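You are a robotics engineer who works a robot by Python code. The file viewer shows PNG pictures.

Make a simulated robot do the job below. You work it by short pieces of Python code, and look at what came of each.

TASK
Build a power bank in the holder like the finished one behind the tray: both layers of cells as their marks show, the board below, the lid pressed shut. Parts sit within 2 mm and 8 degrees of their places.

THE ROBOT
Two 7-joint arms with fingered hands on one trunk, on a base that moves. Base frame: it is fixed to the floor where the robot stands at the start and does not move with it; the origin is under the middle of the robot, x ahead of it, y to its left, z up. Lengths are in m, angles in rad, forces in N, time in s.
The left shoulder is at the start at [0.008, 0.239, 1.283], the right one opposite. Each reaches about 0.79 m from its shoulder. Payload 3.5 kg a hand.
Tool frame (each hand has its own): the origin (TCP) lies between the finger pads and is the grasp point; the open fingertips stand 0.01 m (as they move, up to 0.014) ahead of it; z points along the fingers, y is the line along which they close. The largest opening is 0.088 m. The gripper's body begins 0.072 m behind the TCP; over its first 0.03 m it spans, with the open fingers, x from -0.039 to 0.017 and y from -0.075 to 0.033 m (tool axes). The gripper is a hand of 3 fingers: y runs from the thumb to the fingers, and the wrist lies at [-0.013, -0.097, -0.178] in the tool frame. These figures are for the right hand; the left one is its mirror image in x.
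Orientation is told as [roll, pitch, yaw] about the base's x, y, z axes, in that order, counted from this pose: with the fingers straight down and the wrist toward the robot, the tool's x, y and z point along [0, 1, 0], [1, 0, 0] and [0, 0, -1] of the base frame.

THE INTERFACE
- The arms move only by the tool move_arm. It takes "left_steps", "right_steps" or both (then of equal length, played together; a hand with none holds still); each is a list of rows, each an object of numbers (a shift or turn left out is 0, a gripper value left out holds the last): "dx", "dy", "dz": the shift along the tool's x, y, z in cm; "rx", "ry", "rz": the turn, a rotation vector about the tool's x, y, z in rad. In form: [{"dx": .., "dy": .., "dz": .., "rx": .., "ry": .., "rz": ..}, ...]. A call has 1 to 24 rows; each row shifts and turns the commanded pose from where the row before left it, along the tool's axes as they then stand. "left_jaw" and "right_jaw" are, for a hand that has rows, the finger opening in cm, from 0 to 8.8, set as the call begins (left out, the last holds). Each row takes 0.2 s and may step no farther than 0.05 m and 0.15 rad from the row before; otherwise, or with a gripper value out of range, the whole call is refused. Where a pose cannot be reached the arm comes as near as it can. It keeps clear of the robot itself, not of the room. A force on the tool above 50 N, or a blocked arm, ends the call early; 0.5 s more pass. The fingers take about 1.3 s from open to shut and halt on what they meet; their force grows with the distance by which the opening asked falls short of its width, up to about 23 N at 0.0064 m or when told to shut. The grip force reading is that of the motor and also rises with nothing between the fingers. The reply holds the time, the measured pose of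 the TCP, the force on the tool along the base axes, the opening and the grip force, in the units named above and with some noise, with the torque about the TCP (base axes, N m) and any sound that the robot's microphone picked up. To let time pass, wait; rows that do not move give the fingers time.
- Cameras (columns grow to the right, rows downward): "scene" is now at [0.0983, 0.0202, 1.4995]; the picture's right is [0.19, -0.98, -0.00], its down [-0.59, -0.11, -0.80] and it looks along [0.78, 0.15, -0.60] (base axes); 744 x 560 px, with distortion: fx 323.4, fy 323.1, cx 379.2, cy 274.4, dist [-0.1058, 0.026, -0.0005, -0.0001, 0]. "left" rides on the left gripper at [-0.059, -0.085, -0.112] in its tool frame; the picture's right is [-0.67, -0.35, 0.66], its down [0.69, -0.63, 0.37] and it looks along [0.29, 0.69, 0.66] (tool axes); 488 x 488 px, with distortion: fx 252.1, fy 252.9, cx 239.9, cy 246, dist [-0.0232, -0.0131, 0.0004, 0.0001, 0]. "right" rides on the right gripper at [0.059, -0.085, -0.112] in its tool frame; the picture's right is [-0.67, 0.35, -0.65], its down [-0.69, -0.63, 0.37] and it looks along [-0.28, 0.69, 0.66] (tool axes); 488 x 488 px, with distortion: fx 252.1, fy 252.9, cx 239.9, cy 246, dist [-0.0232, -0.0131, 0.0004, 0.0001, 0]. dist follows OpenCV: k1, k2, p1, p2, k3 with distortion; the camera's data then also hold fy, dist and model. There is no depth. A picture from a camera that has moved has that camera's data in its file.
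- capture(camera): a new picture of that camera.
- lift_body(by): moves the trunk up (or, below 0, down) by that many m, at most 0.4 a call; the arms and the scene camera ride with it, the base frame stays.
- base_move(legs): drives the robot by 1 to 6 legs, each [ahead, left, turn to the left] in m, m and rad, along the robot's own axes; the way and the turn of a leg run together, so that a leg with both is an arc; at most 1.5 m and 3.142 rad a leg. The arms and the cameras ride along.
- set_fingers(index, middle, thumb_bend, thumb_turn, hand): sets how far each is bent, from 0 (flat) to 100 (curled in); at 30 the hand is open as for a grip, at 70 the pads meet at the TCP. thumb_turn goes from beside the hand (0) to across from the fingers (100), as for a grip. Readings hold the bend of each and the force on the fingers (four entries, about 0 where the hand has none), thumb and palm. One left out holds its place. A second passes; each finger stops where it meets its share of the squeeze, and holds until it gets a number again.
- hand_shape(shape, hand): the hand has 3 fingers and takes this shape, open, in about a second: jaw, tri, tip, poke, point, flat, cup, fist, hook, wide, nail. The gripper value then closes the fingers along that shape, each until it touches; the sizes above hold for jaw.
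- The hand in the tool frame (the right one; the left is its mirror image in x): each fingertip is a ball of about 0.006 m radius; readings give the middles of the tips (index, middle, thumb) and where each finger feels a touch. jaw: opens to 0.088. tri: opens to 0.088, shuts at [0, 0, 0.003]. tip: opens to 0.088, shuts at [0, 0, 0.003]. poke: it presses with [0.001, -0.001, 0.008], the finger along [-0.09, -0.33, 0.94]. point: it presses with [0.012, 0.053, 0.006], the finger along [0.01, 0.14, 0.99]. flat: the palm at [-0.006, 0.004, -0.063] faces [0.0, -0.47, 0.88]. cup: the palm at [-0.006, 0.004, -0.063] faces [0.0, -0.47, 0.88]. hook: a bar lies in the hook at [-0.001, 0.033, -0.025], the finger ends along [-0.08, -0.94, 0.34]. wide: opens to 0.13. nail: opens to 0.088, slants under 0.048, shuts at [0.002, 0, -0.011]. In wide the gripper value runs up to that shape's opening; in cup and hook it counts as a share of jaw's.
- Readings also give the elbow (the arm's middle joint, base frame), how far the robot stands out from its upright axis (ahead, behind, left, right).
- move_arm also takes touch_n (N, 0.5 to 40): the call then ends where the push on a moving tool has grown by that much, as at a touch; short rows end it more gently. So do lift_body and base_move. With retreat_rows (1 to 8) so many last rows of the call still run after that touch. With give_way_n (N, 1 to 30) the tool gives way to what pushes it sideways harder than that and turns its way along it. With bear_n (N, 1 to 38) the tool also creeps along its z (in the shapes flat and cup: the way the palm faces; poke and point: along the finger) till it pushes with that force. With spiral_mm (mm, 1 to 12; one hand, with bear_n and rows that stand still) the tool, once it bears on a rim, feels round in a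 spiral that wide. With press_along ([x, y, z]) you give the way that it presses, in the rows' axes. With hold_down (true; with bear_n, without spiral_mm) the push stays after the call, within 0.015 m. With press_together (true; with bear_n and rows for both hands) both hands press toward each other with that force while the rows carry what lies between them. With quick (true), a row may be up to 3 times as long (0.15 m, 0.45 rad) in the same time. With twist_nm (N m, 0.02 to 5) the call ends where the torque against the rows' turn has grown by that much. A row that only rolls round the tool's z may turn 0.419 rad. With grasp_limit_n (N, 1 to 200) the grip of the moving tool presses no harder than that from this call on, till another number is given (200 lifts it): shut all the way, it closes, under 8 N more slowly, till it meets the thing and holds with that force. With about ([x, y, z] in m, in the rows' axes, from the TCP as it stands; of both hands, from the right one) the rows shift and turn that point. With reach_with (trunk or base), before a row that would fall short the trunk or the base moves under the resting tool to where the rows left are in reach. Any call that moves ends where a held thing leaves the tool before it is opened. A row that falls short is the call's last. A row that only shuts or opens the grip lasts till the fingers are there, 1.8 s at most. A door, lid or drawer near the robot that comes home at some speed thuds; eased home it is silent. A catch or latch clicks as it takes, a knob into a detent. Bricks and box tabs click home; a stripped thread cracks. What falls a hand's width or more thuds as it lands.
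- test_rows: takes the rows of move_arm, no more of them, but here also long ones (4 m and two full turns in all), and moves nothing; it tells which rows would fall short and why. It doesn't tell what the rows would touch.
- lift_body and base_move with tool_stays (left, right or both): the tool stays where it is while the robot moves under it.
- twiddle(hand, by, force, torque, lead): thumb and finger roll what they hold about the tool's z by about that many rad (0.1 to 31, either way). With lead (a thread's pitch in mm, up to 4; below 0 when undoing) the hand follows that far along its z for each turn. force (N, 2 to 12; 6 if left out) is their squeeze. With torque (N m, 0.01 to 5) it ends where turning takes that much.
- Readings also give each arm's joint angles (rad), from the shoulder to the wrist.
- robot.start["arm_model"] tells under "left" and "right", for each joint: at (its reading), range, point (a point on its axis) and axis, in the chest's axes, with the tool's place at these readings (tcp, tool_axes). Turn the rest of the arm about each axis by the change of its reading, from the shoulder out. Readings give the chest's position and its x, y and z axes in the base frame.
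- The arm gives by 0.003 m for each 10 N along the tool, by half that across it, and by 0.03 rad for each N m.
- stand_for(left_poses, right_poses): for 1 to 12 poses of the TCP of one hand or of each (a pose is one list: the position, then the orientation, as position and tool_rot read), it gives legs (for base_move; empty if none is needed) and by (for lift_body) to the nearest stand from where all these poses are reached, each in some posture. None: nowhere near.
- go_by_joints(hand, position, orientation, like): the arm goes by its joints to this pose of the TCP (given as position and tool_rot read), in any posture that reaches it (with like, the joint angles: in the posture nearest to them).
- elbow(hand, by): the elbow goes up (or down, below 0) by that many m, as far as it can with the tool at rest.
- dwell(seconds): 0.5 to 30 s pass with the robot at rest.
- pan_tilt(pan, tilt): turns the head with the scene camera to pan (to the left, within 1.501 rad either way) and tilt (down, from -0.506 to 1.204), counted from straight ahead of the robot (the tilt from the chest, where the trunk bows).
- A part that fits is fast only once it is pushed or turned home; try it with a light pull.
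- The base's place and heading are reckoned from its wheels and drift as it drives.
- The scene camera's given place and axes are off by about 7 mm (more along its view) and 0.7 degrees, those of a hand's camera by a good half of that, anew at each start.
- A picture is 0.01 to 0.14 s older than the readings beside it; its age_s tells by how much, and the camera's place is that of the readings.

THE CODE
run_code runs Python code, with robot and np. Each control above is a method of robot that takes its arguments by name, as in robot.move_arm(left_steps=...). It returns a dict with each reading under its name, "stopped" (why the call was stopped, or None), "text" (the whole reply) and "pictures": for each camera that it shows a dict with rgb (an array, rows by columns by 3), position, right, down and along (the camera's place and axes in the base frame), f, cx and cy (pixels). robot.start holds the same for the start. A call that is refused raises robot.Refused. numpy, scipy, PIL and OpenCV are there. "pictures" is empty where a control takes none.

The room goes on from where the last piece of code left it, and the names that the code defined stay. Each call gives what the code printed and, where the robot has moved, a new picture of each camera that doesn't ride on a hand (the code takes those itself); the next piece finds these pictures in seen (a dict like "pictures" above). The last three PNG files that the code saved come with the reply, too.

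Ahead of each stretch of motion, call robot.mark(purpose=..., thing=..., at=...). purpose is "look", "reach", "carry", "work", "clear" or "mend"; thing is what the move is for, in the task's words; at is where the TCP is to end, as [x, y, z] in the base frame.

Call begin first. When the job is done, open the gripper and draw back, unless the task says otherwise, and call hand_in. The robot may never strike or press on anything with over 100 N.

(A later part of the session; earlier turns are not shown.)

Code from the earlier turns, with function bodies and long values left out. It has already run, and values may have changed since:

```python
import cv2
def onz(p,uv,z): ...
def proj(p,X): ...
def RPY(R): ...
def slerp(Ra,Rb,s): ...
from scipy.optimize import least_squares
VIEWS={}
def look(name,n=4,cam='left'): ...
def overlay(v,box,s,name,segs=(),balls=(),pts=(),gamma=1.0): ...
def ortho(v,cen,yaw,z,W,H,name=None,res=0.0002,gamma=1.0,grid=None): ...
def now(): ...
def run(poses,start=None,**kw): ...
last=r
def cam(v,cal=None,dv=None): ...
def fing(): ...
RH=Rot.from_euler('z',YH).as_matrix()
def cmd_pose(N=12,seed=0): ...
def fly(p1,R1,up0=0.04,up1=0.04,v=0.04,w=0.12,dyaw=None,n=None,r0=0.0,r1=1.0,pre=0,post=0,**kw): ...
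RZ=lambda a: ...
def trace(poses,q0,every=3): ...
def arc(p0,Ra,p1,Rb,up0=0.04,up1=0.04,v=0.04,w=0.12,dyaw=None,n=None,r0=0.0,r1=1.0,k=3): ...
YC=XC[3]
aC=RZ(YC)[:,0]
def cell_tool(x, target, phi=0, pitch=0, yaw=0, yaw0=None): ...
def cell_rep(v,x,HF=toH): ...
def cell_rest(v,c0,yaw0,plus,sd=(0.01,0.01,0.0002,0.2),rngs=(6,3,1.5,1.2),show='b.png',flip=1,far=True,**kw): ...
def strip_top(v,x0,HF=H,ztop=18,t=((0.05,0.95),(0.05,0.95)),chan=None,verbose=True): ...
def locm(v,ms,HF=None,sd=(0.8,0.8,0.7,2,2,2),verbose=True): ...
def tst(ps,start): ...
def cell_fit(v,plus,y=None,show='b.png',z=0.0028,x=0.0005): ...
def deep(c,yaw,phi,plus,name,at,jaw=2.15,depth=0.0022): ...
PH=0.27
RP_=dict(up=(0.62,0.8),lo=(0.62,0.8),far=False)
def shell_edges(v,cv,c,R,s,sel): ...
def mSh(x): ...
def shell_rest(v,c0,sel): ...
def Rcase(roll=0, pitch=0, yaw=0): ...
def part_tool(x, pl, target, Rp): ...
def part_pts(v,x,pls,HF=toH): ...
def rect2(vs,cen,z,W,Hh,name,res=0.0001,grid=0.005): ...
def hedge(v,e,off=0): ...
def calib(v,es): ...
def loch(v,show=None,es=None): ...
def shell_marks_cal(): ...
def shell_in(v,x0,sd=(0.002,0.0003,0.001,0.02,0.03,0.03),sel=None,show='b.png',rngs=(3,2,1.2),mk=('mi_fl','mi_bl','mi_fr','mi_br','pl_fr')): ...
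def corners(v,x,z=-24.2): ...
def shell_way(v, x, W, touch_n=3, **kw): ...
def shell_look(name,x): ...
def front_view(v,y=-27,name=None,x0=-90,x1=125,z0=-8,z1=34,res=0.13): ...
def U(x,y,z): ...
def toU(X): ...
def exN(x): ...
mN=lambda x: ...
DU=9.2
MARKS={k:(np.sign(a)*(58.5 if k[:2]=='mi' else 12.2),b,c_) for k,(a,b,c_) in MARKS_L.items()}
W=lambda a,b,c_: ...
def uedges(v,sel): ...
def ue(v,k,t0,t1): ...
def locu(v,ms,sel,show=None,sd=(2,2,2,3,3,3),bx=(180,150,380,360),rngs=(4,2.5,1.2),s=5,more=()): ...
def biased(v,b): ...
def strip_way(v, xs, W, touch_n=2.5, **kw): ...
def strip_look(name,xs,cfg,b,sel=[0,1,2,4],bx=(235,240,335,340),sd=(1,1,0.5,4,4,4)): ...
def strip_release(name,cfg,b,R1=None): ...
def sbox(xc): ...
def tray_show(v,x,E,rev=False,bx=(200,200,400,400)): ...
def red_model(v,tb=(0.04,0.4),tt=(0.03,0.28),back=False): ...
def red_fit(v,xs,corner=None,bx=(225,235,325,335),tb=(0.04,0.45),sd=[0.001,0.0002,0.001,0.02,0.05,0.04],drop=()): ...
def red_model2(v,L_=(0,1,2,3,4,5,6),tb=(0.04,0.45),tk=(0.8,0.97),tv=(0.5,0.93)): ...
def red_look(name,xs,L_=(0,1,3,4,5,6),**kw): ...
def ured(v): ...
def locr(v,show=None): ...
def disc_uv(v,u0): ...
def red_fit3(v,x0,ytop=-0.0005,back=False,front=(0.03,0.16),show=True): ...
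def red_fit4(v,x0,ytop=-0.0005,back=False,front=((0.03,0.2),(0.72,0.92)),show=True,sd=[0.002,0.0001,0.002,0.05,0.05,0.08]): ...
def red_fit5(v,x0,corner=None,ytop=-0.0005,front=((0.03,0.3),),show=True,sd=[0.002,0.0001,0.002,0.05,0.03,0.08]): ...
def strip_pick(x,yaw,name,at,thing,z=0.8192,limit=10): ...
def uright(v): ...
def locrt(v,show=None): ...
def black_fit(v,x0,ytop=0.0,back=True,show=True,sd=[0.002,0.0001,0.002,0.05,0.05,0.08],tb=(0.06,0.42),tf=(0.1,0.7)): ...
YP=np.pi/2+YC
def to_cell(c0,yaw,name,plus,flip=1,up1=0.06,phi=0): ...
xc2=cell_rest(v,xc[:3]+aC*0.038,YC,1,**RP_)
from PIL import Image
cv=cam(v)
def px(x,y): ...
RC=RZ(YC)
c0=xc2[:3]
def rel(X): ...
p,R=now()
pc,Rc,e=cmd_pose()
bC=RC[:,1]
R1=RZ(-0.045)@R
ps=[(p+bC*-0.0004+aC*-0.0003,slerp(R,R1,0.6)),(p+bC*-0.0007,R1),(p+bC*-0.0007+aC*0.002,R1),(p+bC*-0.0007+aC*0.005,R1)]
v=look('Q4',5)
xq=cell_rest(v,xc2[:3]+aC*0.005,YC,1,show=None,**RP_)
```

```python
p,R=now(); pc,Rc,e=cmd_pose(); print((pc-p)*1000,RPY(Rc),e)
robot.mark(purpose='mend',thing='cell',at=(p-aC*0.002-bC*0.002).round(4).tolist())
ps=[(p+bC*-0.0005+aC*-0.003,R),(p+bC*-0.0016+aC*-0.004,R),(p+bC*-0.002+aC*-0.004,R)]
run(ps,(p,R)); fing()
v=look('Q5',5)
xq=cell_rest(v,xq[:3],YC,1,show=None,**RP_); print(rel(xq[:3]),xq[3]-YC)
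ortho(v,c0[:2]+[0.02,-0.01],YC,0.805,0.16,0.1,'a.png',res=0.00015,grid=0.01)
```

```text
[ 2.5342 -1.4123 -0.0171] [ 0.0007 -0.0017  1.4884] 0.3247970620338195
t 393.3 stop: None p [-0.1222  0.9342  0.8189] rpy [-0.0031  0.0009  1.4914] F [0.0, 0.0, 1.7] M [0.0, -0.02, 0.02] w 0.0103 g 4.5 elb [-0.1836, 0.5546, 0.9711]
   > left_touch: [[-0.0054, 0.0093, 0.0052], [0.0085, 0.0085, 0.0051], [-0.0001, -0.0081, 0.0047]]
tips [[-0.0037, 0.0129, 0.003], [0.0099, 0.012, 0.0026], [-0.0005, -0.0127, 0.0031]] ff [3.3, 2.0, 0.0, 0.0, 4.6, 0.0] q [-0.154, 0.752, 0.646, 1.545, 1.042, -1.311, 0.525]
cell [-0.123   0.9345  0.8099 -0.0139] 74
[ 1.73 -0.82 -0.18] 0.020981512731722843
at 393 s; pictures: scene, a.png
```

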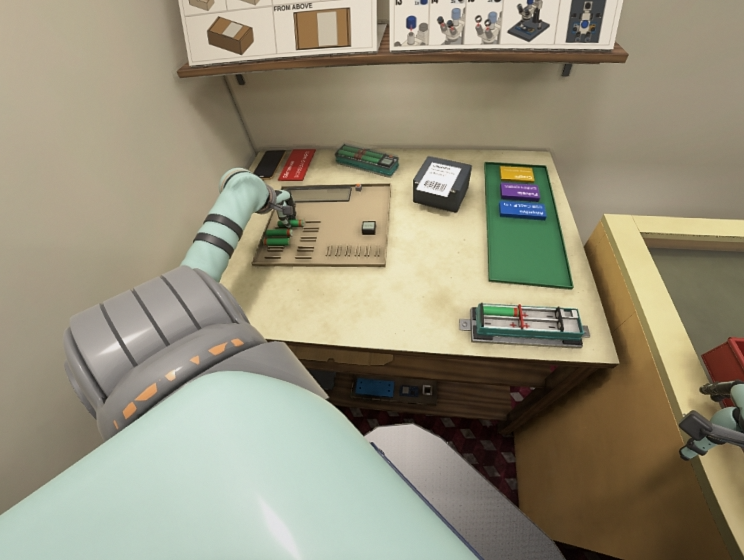

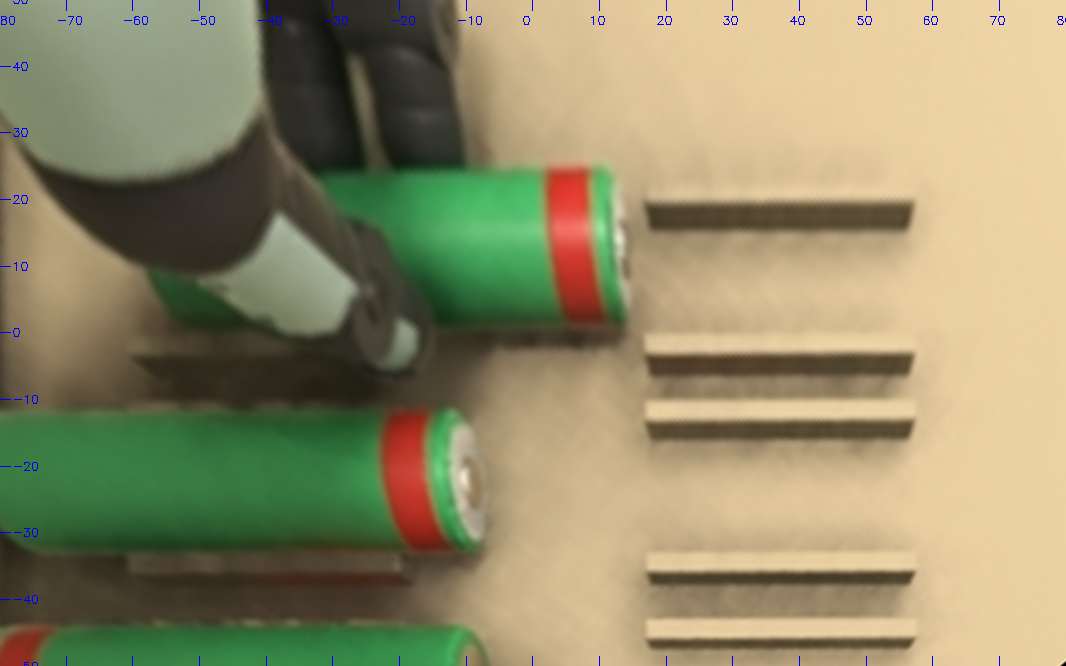

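```python
p,R=now(); pc,Rc,e=cmd_pose(); print((pc-p)*1000,RPY(Rc),e)
robot.mark(purpose='work',thing='cell',at=(p+aC*0.019).round(4).tolist())
ps=[(p+bC*-0.0006+aC*0.003+[0,0,0.0003],R),(p+bC*-0.0009+aC*0.007+[0,0,0.0003],R),(p+bC*-0.0009+aC*0.010+[0,0,0.0003],R)]
run(ps,(p,R)); fing()
v=look('Q6',5)
xq=cell_rest(v,xq[:3]+aC*0.008,YC,1,show=None,**RP_); print(rel(xq[:3]),xq[3]-YC)
ortho(v,c0[:2]+[0.02,-0.01],YC,0.805,0.16,0.1,'a.png',res=0.00015,grid=0.01)
```

```text
[ 1.2029 -1.3724  0.599 ] [ 0.0001 -0.0011  1.4884] 0.4180960197136092
t 394.3 stop: None p [-0.1133  0.9322  0.8204] rpy [-0.0036  0.0028  1.4933] F [-1.0, 0.9, 1.8] M [0.01, -0.02, 0.03] w 0.0104 g 5.1 elb [-0.1821, 0.5538, 0.9648]
   > left_touch: [[-0.0045, 0.0094, 0.0045], [0.0108, 0.0075, 0.0047], [0.0018, -0.0089, 0.0048]]
tips [[-0.0037, 0.0129, 0.003], [0.0107, 0.012, 0.0038], [0.0009, -0.0122, 0.0032]] ff [2.8, 1.8, 0.0, 0.1, 4.2, 0.1] q [-0.147, 0.742, 0.632, 1.571, 1.025, -1.328, 0.56]
cell [-0.1154  0.9337  0.8098 -0.0448] 73
[ 9.45 -1.35 -0.21] -0.009848386590514742
at 394 s; pictures: scene, a.png
```

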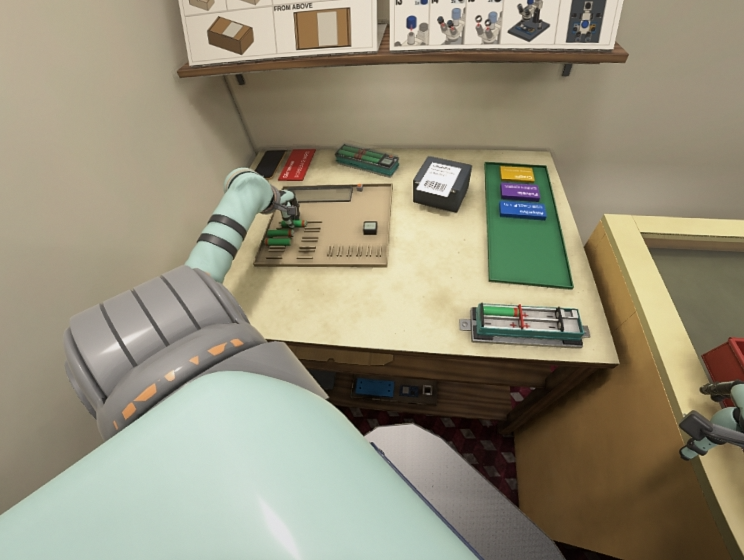

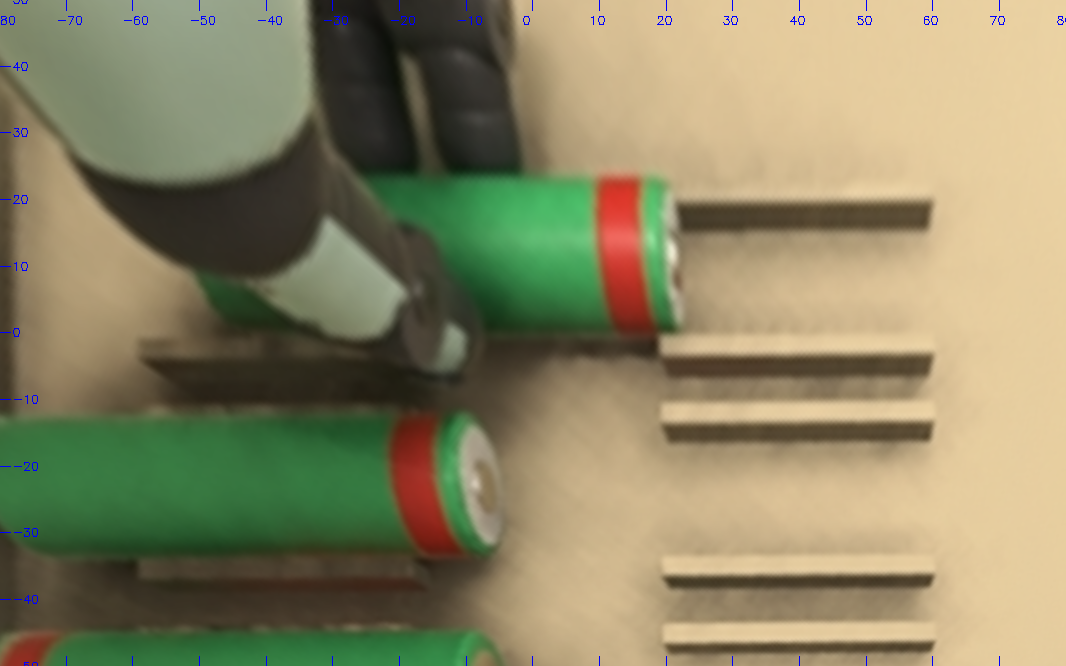

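```python
p,R=now(); pc,Rc,e=cmd_pose(); print((pc-p)*1000,RPY(Rc),e)
up=np.array([0,0,0.0006])
ps=[(p+bC*0.0007+aC*0.002+up,R),(p+bC*0.0009+aC*0.007+up,R),(p+bC*0.0009+aC*0.012+up,R),(p+bC*0.0009+aC*0.014+up,R)]
run(ps,(p,R),left_jaw=0,grasp_limit_n=4); fing()
v=look('Q7',5)
xq=cell_rest(v,xq[:3]+aC*0.013,YC,1,show=None,**RP_); print(rel(xq[:3]),xq[3]-YC)
ortho(v,c0[:2]+[0.02,-0.01],YC,0.805,0.16,0.1,'a.png',res=0.00015,grid=0.01)
```

```text
[ 2.5301 -0.7113 -0.6125] [ 0.0001 -0.0038  1.4892] 0.31436399127487313
t 395.5 stop: None p [-0.0987  0.9331  0.8196] rpy [-0.0027  0.0021  1.4908] F [0.1, -0.5, 1.3] M [-0.04, -0.03, 0.01] w 0.0097 g 4.0 elb [-0.1778, 0.5554, 0.9642]
   > left_touch: [[-0.0069, 0.0081, 0.0044], [0.0094, 0.0081, 0.005], [0.0005, -0.0076, 0.0047]]
tips [[-0.0063, 0.0119, 0.0027], [0.0107, 0.012, 0.0038], [0.0009, -0.0122, 0.0032]] ff [2.5, 1.5, 0.0, 0.0, 4.0, 0.0] q [-0.126, 0.735, 0.607, 1.592, 1.002, -1.349, 0.6]
cell [-0.1     0.9337  0.8096 -0.0735] 73
[24.78 -0.84 -0.4 ] -0.038563170452995316
at 396 s; pictures: scene, a.png
```

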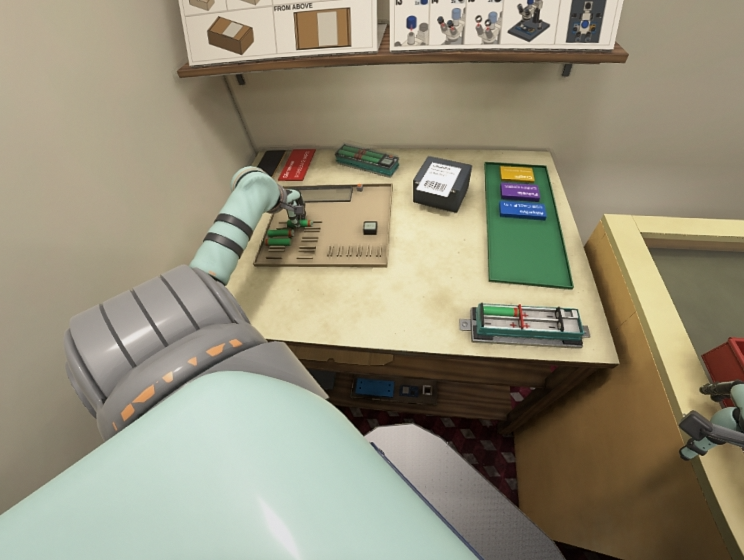

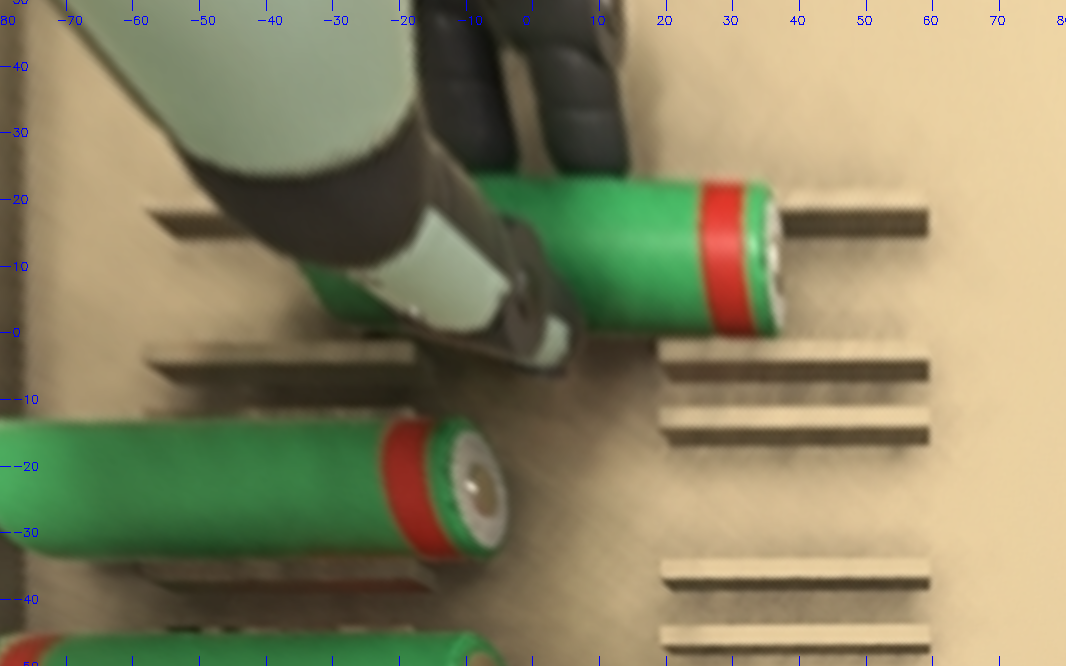

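```python
xm,y=-36.1,-11.1
cq=xq[:3].copy(); cq[2]=0.8098
xi=deep(cq-aC*0.0005,YP-0.02,0,1,'Q8',U(xm,y,22),depth=0.0025)
print(PH)
```

```text
t 397.6 stop: None p [-0.0994  0.9335  0.8132] rpy [ 0.0063 -0.002   1.5161] F [0.6, 0.0, 0.0] M [-0.01, -0.03, 0.0] w 0.0207 g 0.0 elb [-0.1767, 0.5548, 0.9569]
tips [[-0.005, 0.0164, 0.0033], [0.0091, 0.018, 0.0027], [0.0, -0.0169, 0.0029]] ff [0.0, 0.0, 0.0, 0.0, 0.0, 0.0] q [-0.12, 0.721, 0.6, 1.583, 0.958, -1.332, 0.616]
[1.1  0.16 3.41]
t 398.9 stop: None p [-0.0994  0.9336  0.8132] rpy [ 0.0067 -0.0026  1.5159] F [-0.1, 0.7, 0.7] M [0.01, -0.02, 0.04] w 0.0127 g 5.7 elb [-0.1767, 0.5548, 0.9569]
   > left_mean force: [0.1, 0.04, 0.14]
   > left_touch: [[-0.0049, 0.009, 0.0037], [0.0082, 0.0081, 0.0037], [-0.0007, -0.0087, 0.0026]]
tips [[-0.0047, 0.0133, 0.0028], [0.0085, 0.0119, 0.0042], [0.0004, -0.0142, 0.0022]] ff [3.4, 2.6, 0.1, 0.0, 5.8, 0.1] q [-0.122, 0.721, 0.6, 1.583, 0.956, -1.33, 0.616]
t 399.7 stop: None p [-0.0994  0.933   0.8234] rpy [ 0.004  -0.0022  1.5153] F [0.5, 0.0, 0.7] M [0.01, 0.0, 0.0] w 0.013 g 6.6 elb [-0.1782, 0.5566, 0.9633]
   > left_touch: [[-0.0053, 0.0078, 0.003], [0.0099, 0.0068, 0.003], [-0.0006, -0.0098, 0.0034]]
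tips [[-0.005, 0.0113, 0.0039], [0.0093, 0.0118, 0.0039], [0.0003, -0.0153, 0.0028]] ff [3.8, 2.7, 0.1, 0.1, 6.3, 0.0] q [-0.127, 0.735, 0.611, 1.609, 0.981, -1.367, 0.639]
cell in tool [-0.95 -1.2   1.94] [-0.008 -0.012] 74
0.27
at 400 s; pictures: scene, b.png
```

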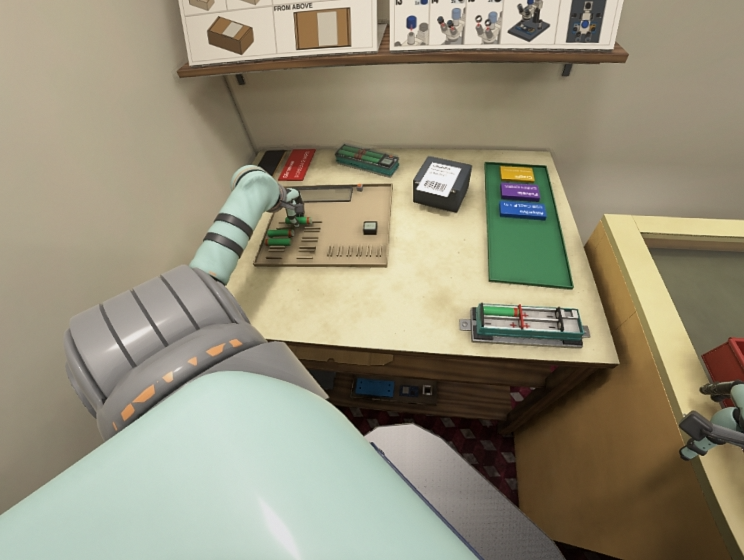

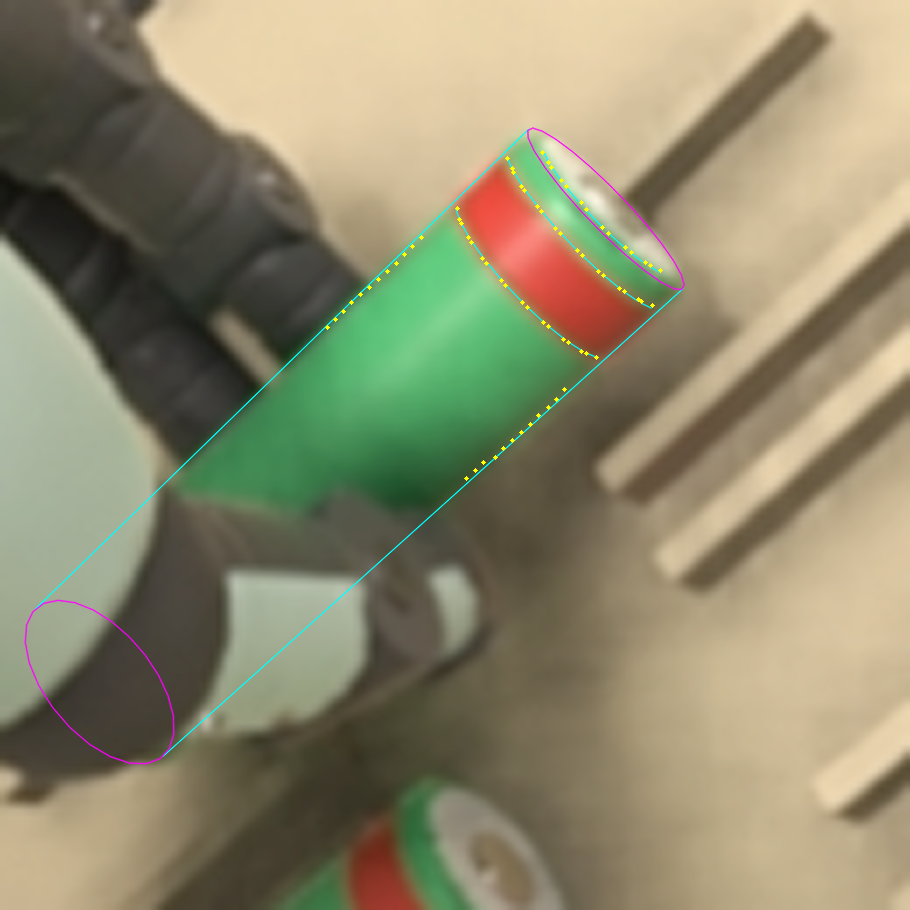

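```python
phi=PH
pt,Rt=cell_tool(xi,U(xm+1,y,31.5),phi,0.055)
p,R,_=cmd_pose(); ps=arc(p,R,pt+[0,0,0.006],Rt,0.06,0.05,0.036); print(len(ps),tst(ps,(p,R))); trace(ps,np.array(last['left_joint angles']),every=4)
print(MARKS)
```

```text
19 (np.float64(0.017), np.float64(3.43), 'every row is in reach')
0 [-0.12  0.74  0.61  1.61  0.99 -1.38  0.65] 0.0 0.0 elb [-0.18  0.56  0.97] wr [-0.11  0.83  1.01]
4 [-0.14  0.62  0.53  2.02  0.9  -1.64  0.98] 0.0 0.0 elb [-0.16  0.53  0.94] wr [-0.03  0.77  1.04]
8 [-0.04  0.41  0.26  2.34  0.67 -1.96  1.28] 0.0 0.0 elb [-0.1   0.51  0.9 ] wr [0.08 0.68 1.05]
12 [ 0.09  0.17 -0.17  2.39  0.28 -2.16  1.48] 0.0 0.0 elb [-0.01  0.48  0.88] wr [0.19 0.59 1.05]
16 [ 0.2  -0.01 -0.53  2.16 -0.05 -2.21  1.7 ] 0.0 0.0 elb [0.06 0.46 0.88] wr [0.29 0.51 1.03]
18 [ 0.21 -0.02 -0.58  2.09 -0.09 -2.18  1.76] 0.0 0.0 elb [0.06 0.46 0.88] wr [0.31 0.5  1.02]
{'pl_fl': (np.float64(-12.2), np.float64(-11.13), 'red'), 'pl_fr': (np.float64(12.2), np.float64(-11.13), 'red'), 'pl_bl': (np.float64(-12.2), np.float64(11.13), 'red'), 'pl_br': (np.float64(12.2), np.float64(11.13), 'red'), 'mi_fl': (np.float64(-58.5), np.float64(-11.13), 'd'), 'mi_bl': (np.float64(-58.5), np.float64(11.13), 'd'), 'mi_fr': (np.float64(58.5), np.float64(-11.13), 'd'), 'mi_br': (np.float64(58.5), np.float64(11.13), 'd')}
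at 400 s; pictures: scene
```

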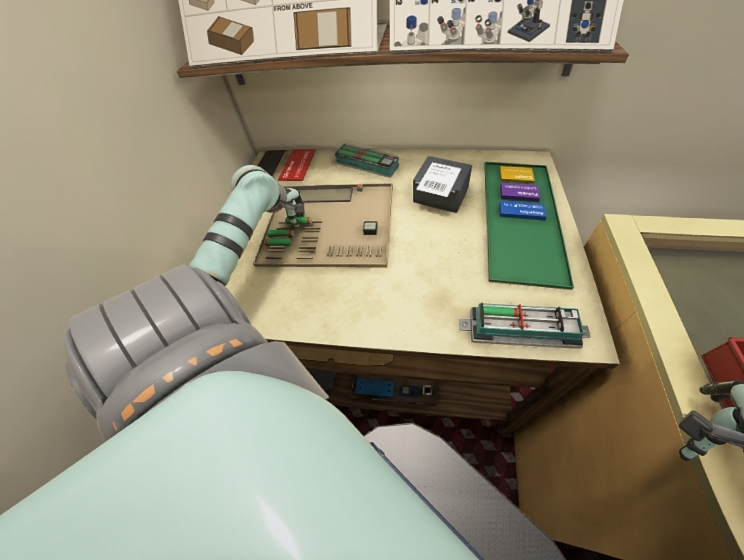

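```python
fly(pt,Rt,up0=0.06,up1=0.05,v=0.036,post=0.006); fing()
v=look('Q9',5)
Image.fromarray(v['rgb']).resize((976,976),Image.LANCZOS).save('c.png')
locm(v,['pl_fr','pl_br','mi_fr','mi_br'],U,sd=(1.2,1.2,1,2,2,2))
xi=cell_fit(v,1,z=xi[2],x=xi[0]); cell_rep(v,xi,toU)
overlay(v,(205,160,435,390),4,'a.png',pts=[U(m[0],m[1],0) for m in MARKS.values()])
```

```text
t 404.8 stop: None p [0.3353 0.6347 0.8632] rpy [-0.0469 -0.2636  1.5118] F [0.3, -0.1, -0.2] M [-0.01, -0.01, 0.01] w 0.0134 g 6.4 elb [0.0557, 0.473, 0.8776]
   > left_touch: [[-0.005, 0.0096, 0.003], [0.0091, 0.0082, 0.0042], [0.0002, -0.0109, 0.0035]]
tips [[-0.005, 0.0113, 0.0039], [0.0093, 0.0121, 0.0041], [0.0, -0.0138, 0.0022]] ff [3.1, 2.7, 0.0, 0.1, 6.0, 0.0] q [0.234, 0.028, -0.618, 2.082, -0.009, -2.244, 1.857]
dv [0.13 0.03 2.09] [-0.6 -1.7  0. ] [[-0.4, 0.2], [1.0, 1.4], [-1.9, -0.2], [1.0, -0.4]]
cell in tool [-0.8  -0.99  1.96] [ 0.008 -0.024] 74
left end [-69.96 -12.59  28.77] right end [ -5.13 -11.72  33.45]
at 405 s; pictures: scene, c.png, b.png, a.png
```

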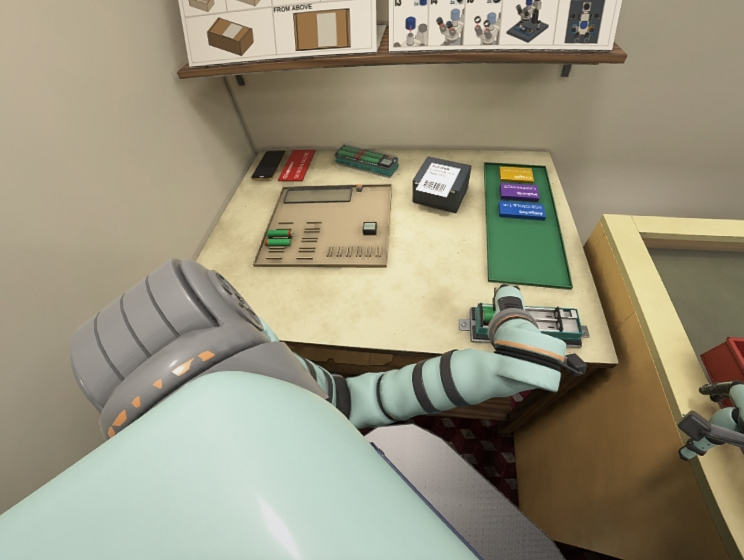

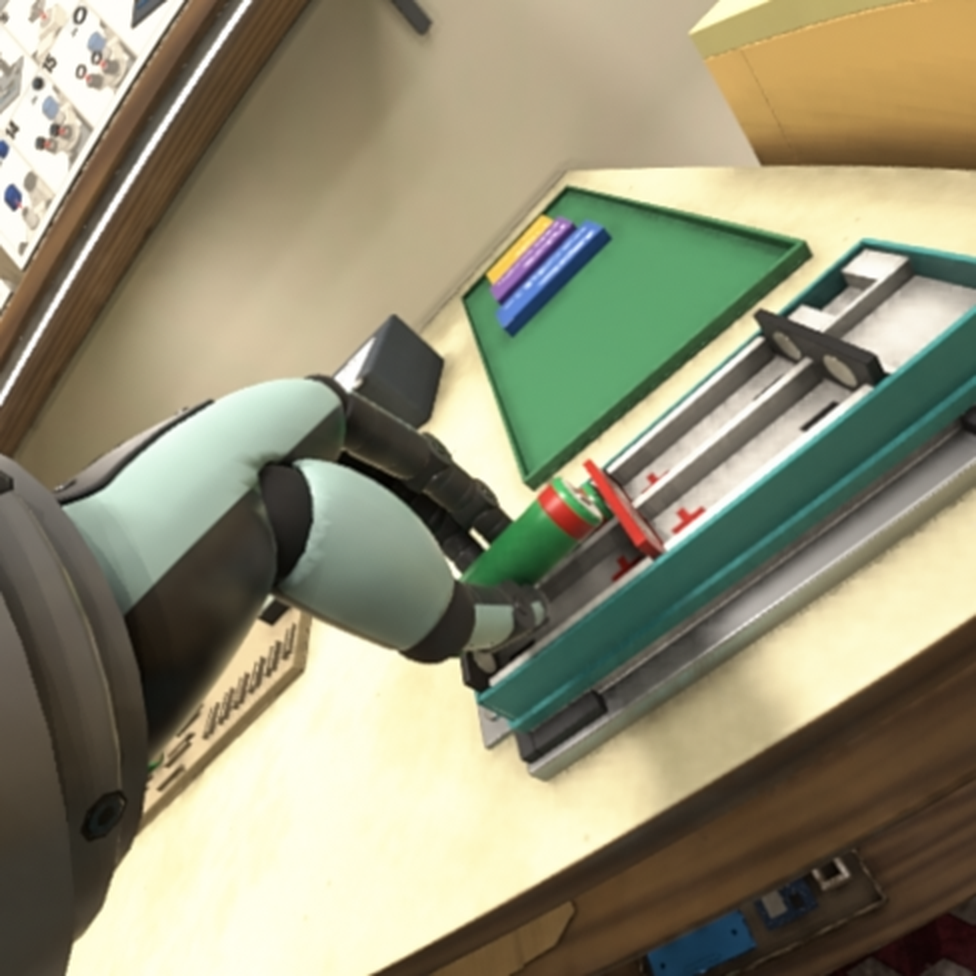

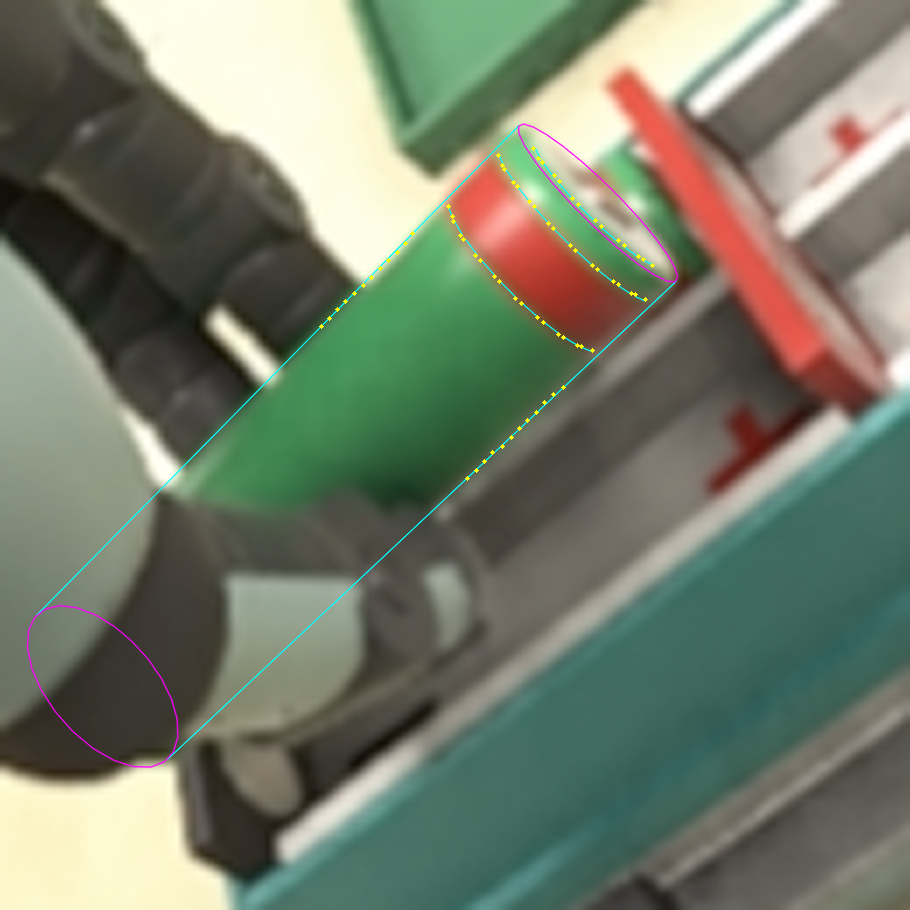

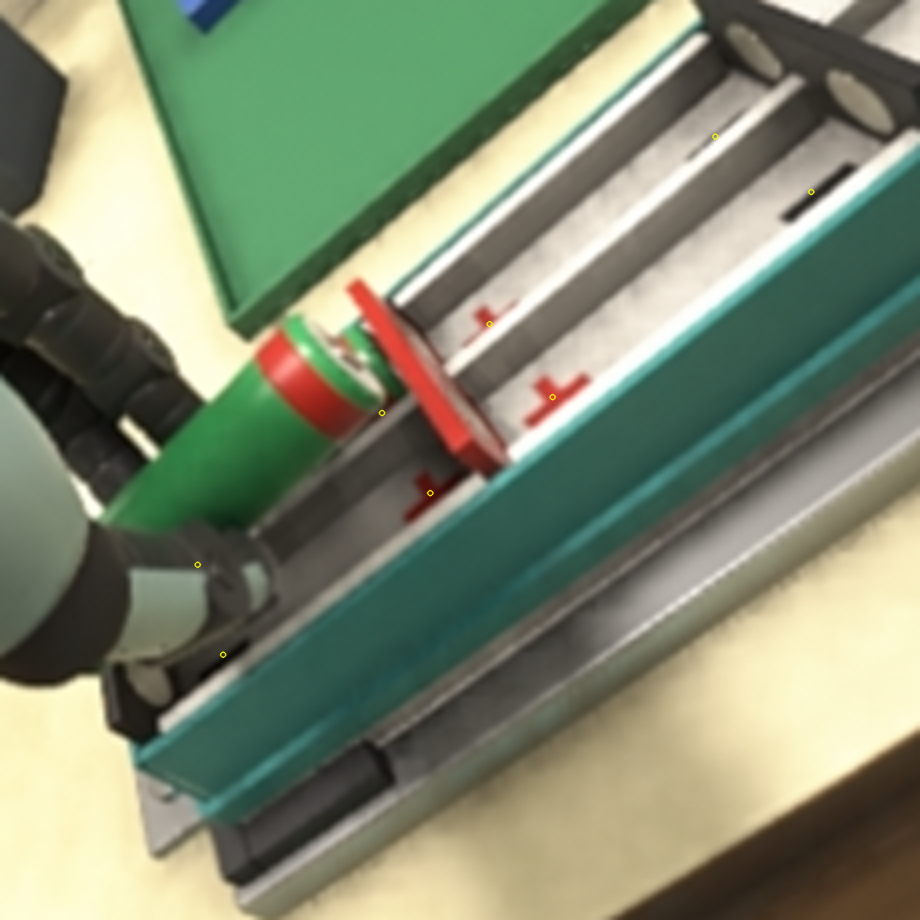

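```python
v=VIEWS['Q9']
locu(v,['mi_fr'],[('front',0.02,0.95),('back',0.45,0.75),('back',0.82,0.98),('right',0.1,0.9),('left',0.02,0.15)],show='a.png',sd=(1.5,1.5,1.2,2,2,2),bx=(220,100,488,380),s=4)
print([ (k,(proj(cam(v),U(*MARKS[k][:2],0))[0]).round(1)) for k in MARKS])
xi=cell_fit(v,1,y=-0.001,z=xi[2],x=xi[0],show=None); cell_rep(v,xi,toU)
xs_=strip_top(v,-0.9,U,17.8)
overlay(v,(225,215,365,355),7,'b.png',pts=[U(m[0],m[1],0) for m in MARKS.values()],segs=[(U(xs_[0]+b*1.6,-23.25,17.8),U(xs_[0]+b*1.6,23.25,17.8)) for b in(-1,1)]+[(U(-70.3+b*1.6,-23.25,17.8),U(-70.3+b*1.6,23.25,17.8)) for b in(-1,1)],gamma=0.7)
```

```text
dv [-1.42 -1.03  2.41] [ 4.4 -1.6  0.4] [190, 56, 33, 33, 2]
marks [[-0.9, -2.0]]
[('pl_fl', array([313.7, 280.6])), ('pl_fr', array([344.2, 256.6])), ('pl_bl', array([301.6, 261. ])), ('pl_br', array([328.5, 238.7])), ('mi_fl', array([261.9, 321.1])), ('mi_bl', array([255.5, 298.9])), ('mi_fr', array([408.8, 205.3])), ('mi_br', array([384.8, 191.9]))]
cell in tool [-0.79 -0.99  1.96] [ 0.008 -0.023] 74
left end [-71.52 -13.65  29.11] right end [ -6.69 -12.77  33.74]
strip top x [-1.17  0.13  2.8 ] [28, 22]
at 405 s; pictures: a.png, b.png
```

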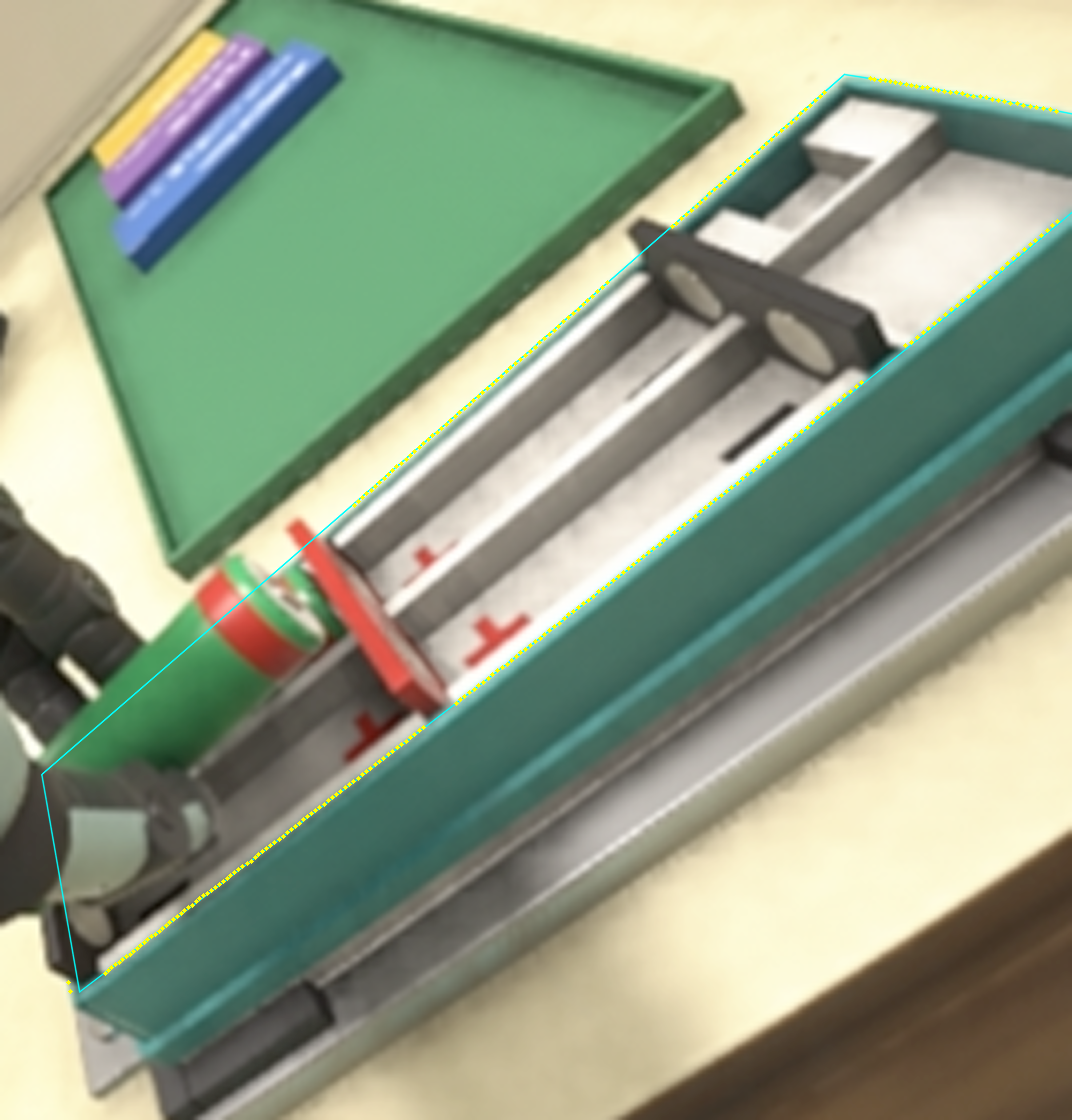

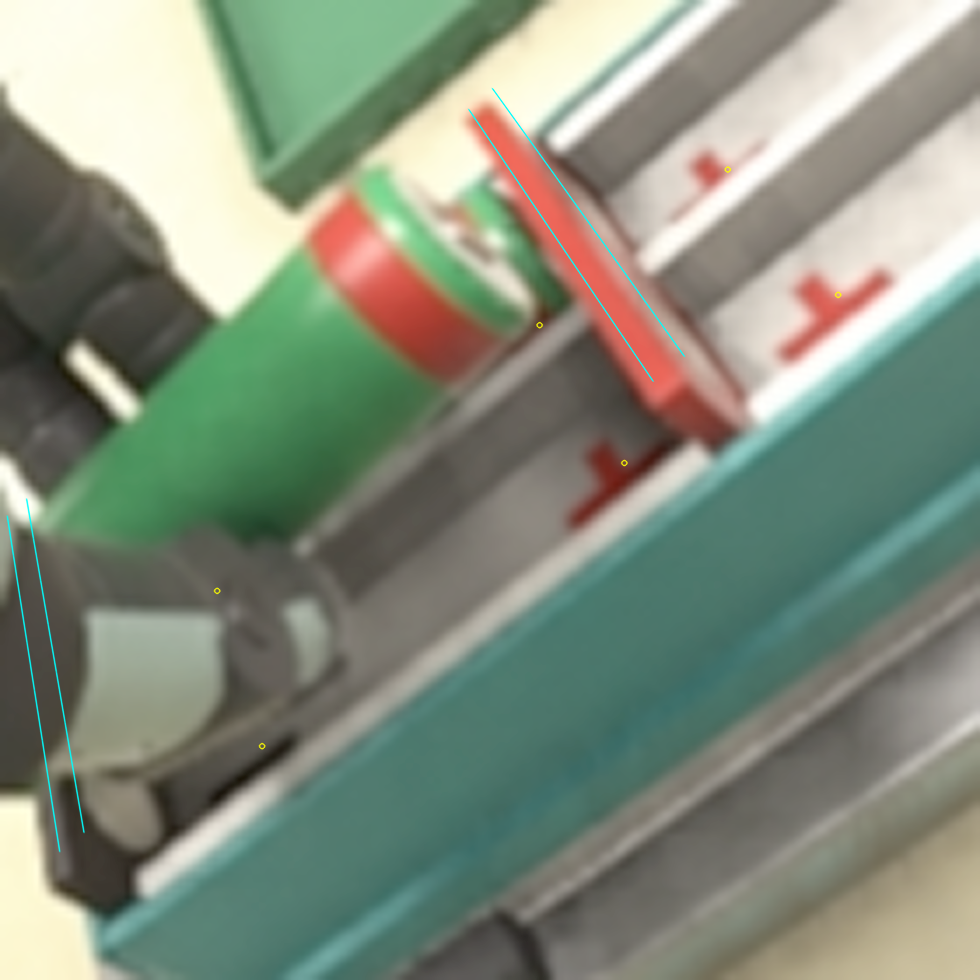

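```python
v=VIEWS['Q9']; v['dv']=np.zeros(6)
def tiles(v,cs,r=14,s=14,name='a.png',cols=3,gamma=0.8,marks=True):
    ims=[]
    for c in cs:
        x0,y0=int(round(c[0]))-r,int(round(c[1]))-r
        pad=cv2.copyMakeBorder(v['rgb'],r,r,r,r,cv2.BORDER_REPLICATE)
        im=cv2.resize(pad[y0+r:y0+3*r,x0+r:x0+3*r],None,fx=s,fy=s,interpolation=cv2.INTER_CUBIC); im=(255*(im/255.)**gamma).astype(np.uint8)
        for k in range(2*r):
            if (x0+k)%5==0: cv2.line(im,(int((k+0.5)*s),0),(int((k+0.5)*s),8),(0,0,255),1); cv2.putText(im,str(x0+k),(int((k+0.5)*s)-12,20),0,0.4,(0,0,255),1)
            if (y0+k)%5==0: cv2.line(im,(0,int((k+0.5)*s)),(8,int((k+0.5)*s)),(0,0,255),1); cv2.putText(im,str(y0+k),(10,int((k+0.5)*s)+4),0,0.4,(0,0,255),1)
        if marks: cv2.circle(im,(int((c[0]-x0+0.5)*s),int((c[1]-y0+0.5)*s)),3,(255,255,0),1)
        ims.append(im)
    while len(ims)%cols: ims.append(ims[0]*0)
    Image.fromarray(np.vstack([np.hstack(ims[i:i+cols]) for i in range(0,len(ims),cols)])).save(name)
PT={k:U(*MARKS[k][:2],0) for k in('pl_fl','pl_fr','pl_br','mi_fr')}
PT['FL']=U(-75.15,-26.15,DU); PT['BR']=U(109.95,26.15,DU)
uv=proj(cam(v),list(PT.values())); print(dict(zip(PT,uv.round(1).tolist())))
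tiles(v,uv)
```

```text
{'pl_fl': [310.5, 281.0], 'pl_fr': [341.1, 256.7], 'pl_br': [325.5, 238.6], 'mi_fr': [406.1, 204.8], 'FL': [235.7, 348.6], 'BR': [428.3, 116.5]}
at 405 s; pictures: a.png
```

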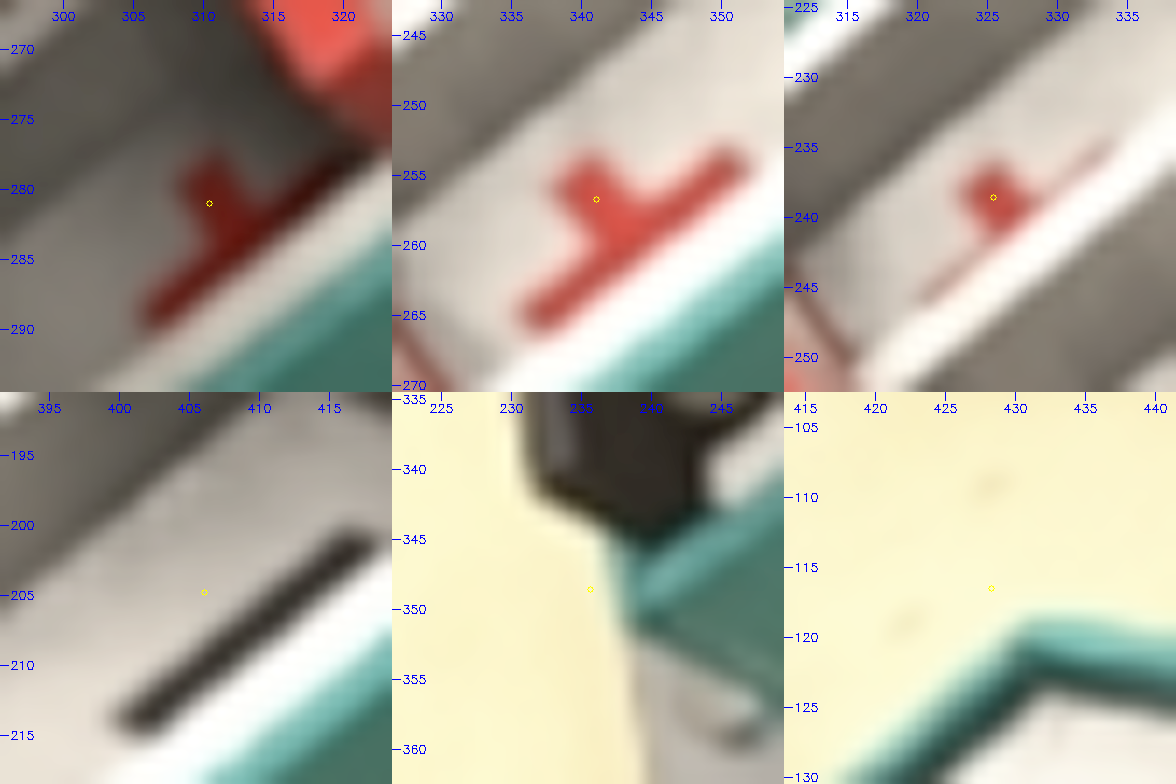

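```python
def locp(v,obs,sd=(1.5,1.5,1.5,2,2,2),sig=0.35):
    f=lambda x:np.concatenate([(proj(cam(v,dv=x*1e-3),X)[0]-u)/sig for X,u in obs]+[x/np.array(sd)])
    s=least_squares(f,np.zeros(6),loss='soft_l1'); v['dv']=s.x*1e-3
    print('dv',(s.x[:3]@RH).round(2),s.x[3:].round(1),(s.fun[:-6]*sig).round(1).reshape(-1,2).tolist())
locp(v,list(zip(PT.values(),np.array([(313.0,284.3),(343.9,260.0),(328.0,241.3),(409.3,207.9),(238.2,351.3),(430.2,118.6)]))))
xi=cell_fit(v,1,y=-0.001,z=xi[2],x=xi[0],show=None); cell_rep(v,xi,toU)
overlay(v,(225,215,365,355),7,'b.png',pts=[U(m[0],m[1],0) for m in MARKS.values()],segs=[(U(-0.9+b*1.6,-23.25,17.8),U(-0.9+b*1.6,23.25,17.8)) for b in(-1,1)]+[(U(-70.3+b*1.6,-23.25,17.8),U(-70.3+b*1.6,23.25,17.8)) for b in(-1,1)],gamma=0.7)
pc,Rc,_=cmd_pose(); print((pc-now()[0])@RH*1000)
```

```text
dv [0.04 1.51 1.97] [-0.1  1.2 -0.3] [[0.0, -0.4], [-0.1, -0.3], [-0.1, -0.1], [-0.2, -0.0], [-0.0, 0.4], [0.8, 0.4]]
cell in tool [-0.79 -0.99  1.96] [ 0.008 -0.023] 74
left end [-70.07 -11.11  28.75] right end [ -5.23 -10.25  33.23]
[2.4117 1.4338 1.9637]
at 405 s; pictures: scene, b.png
```

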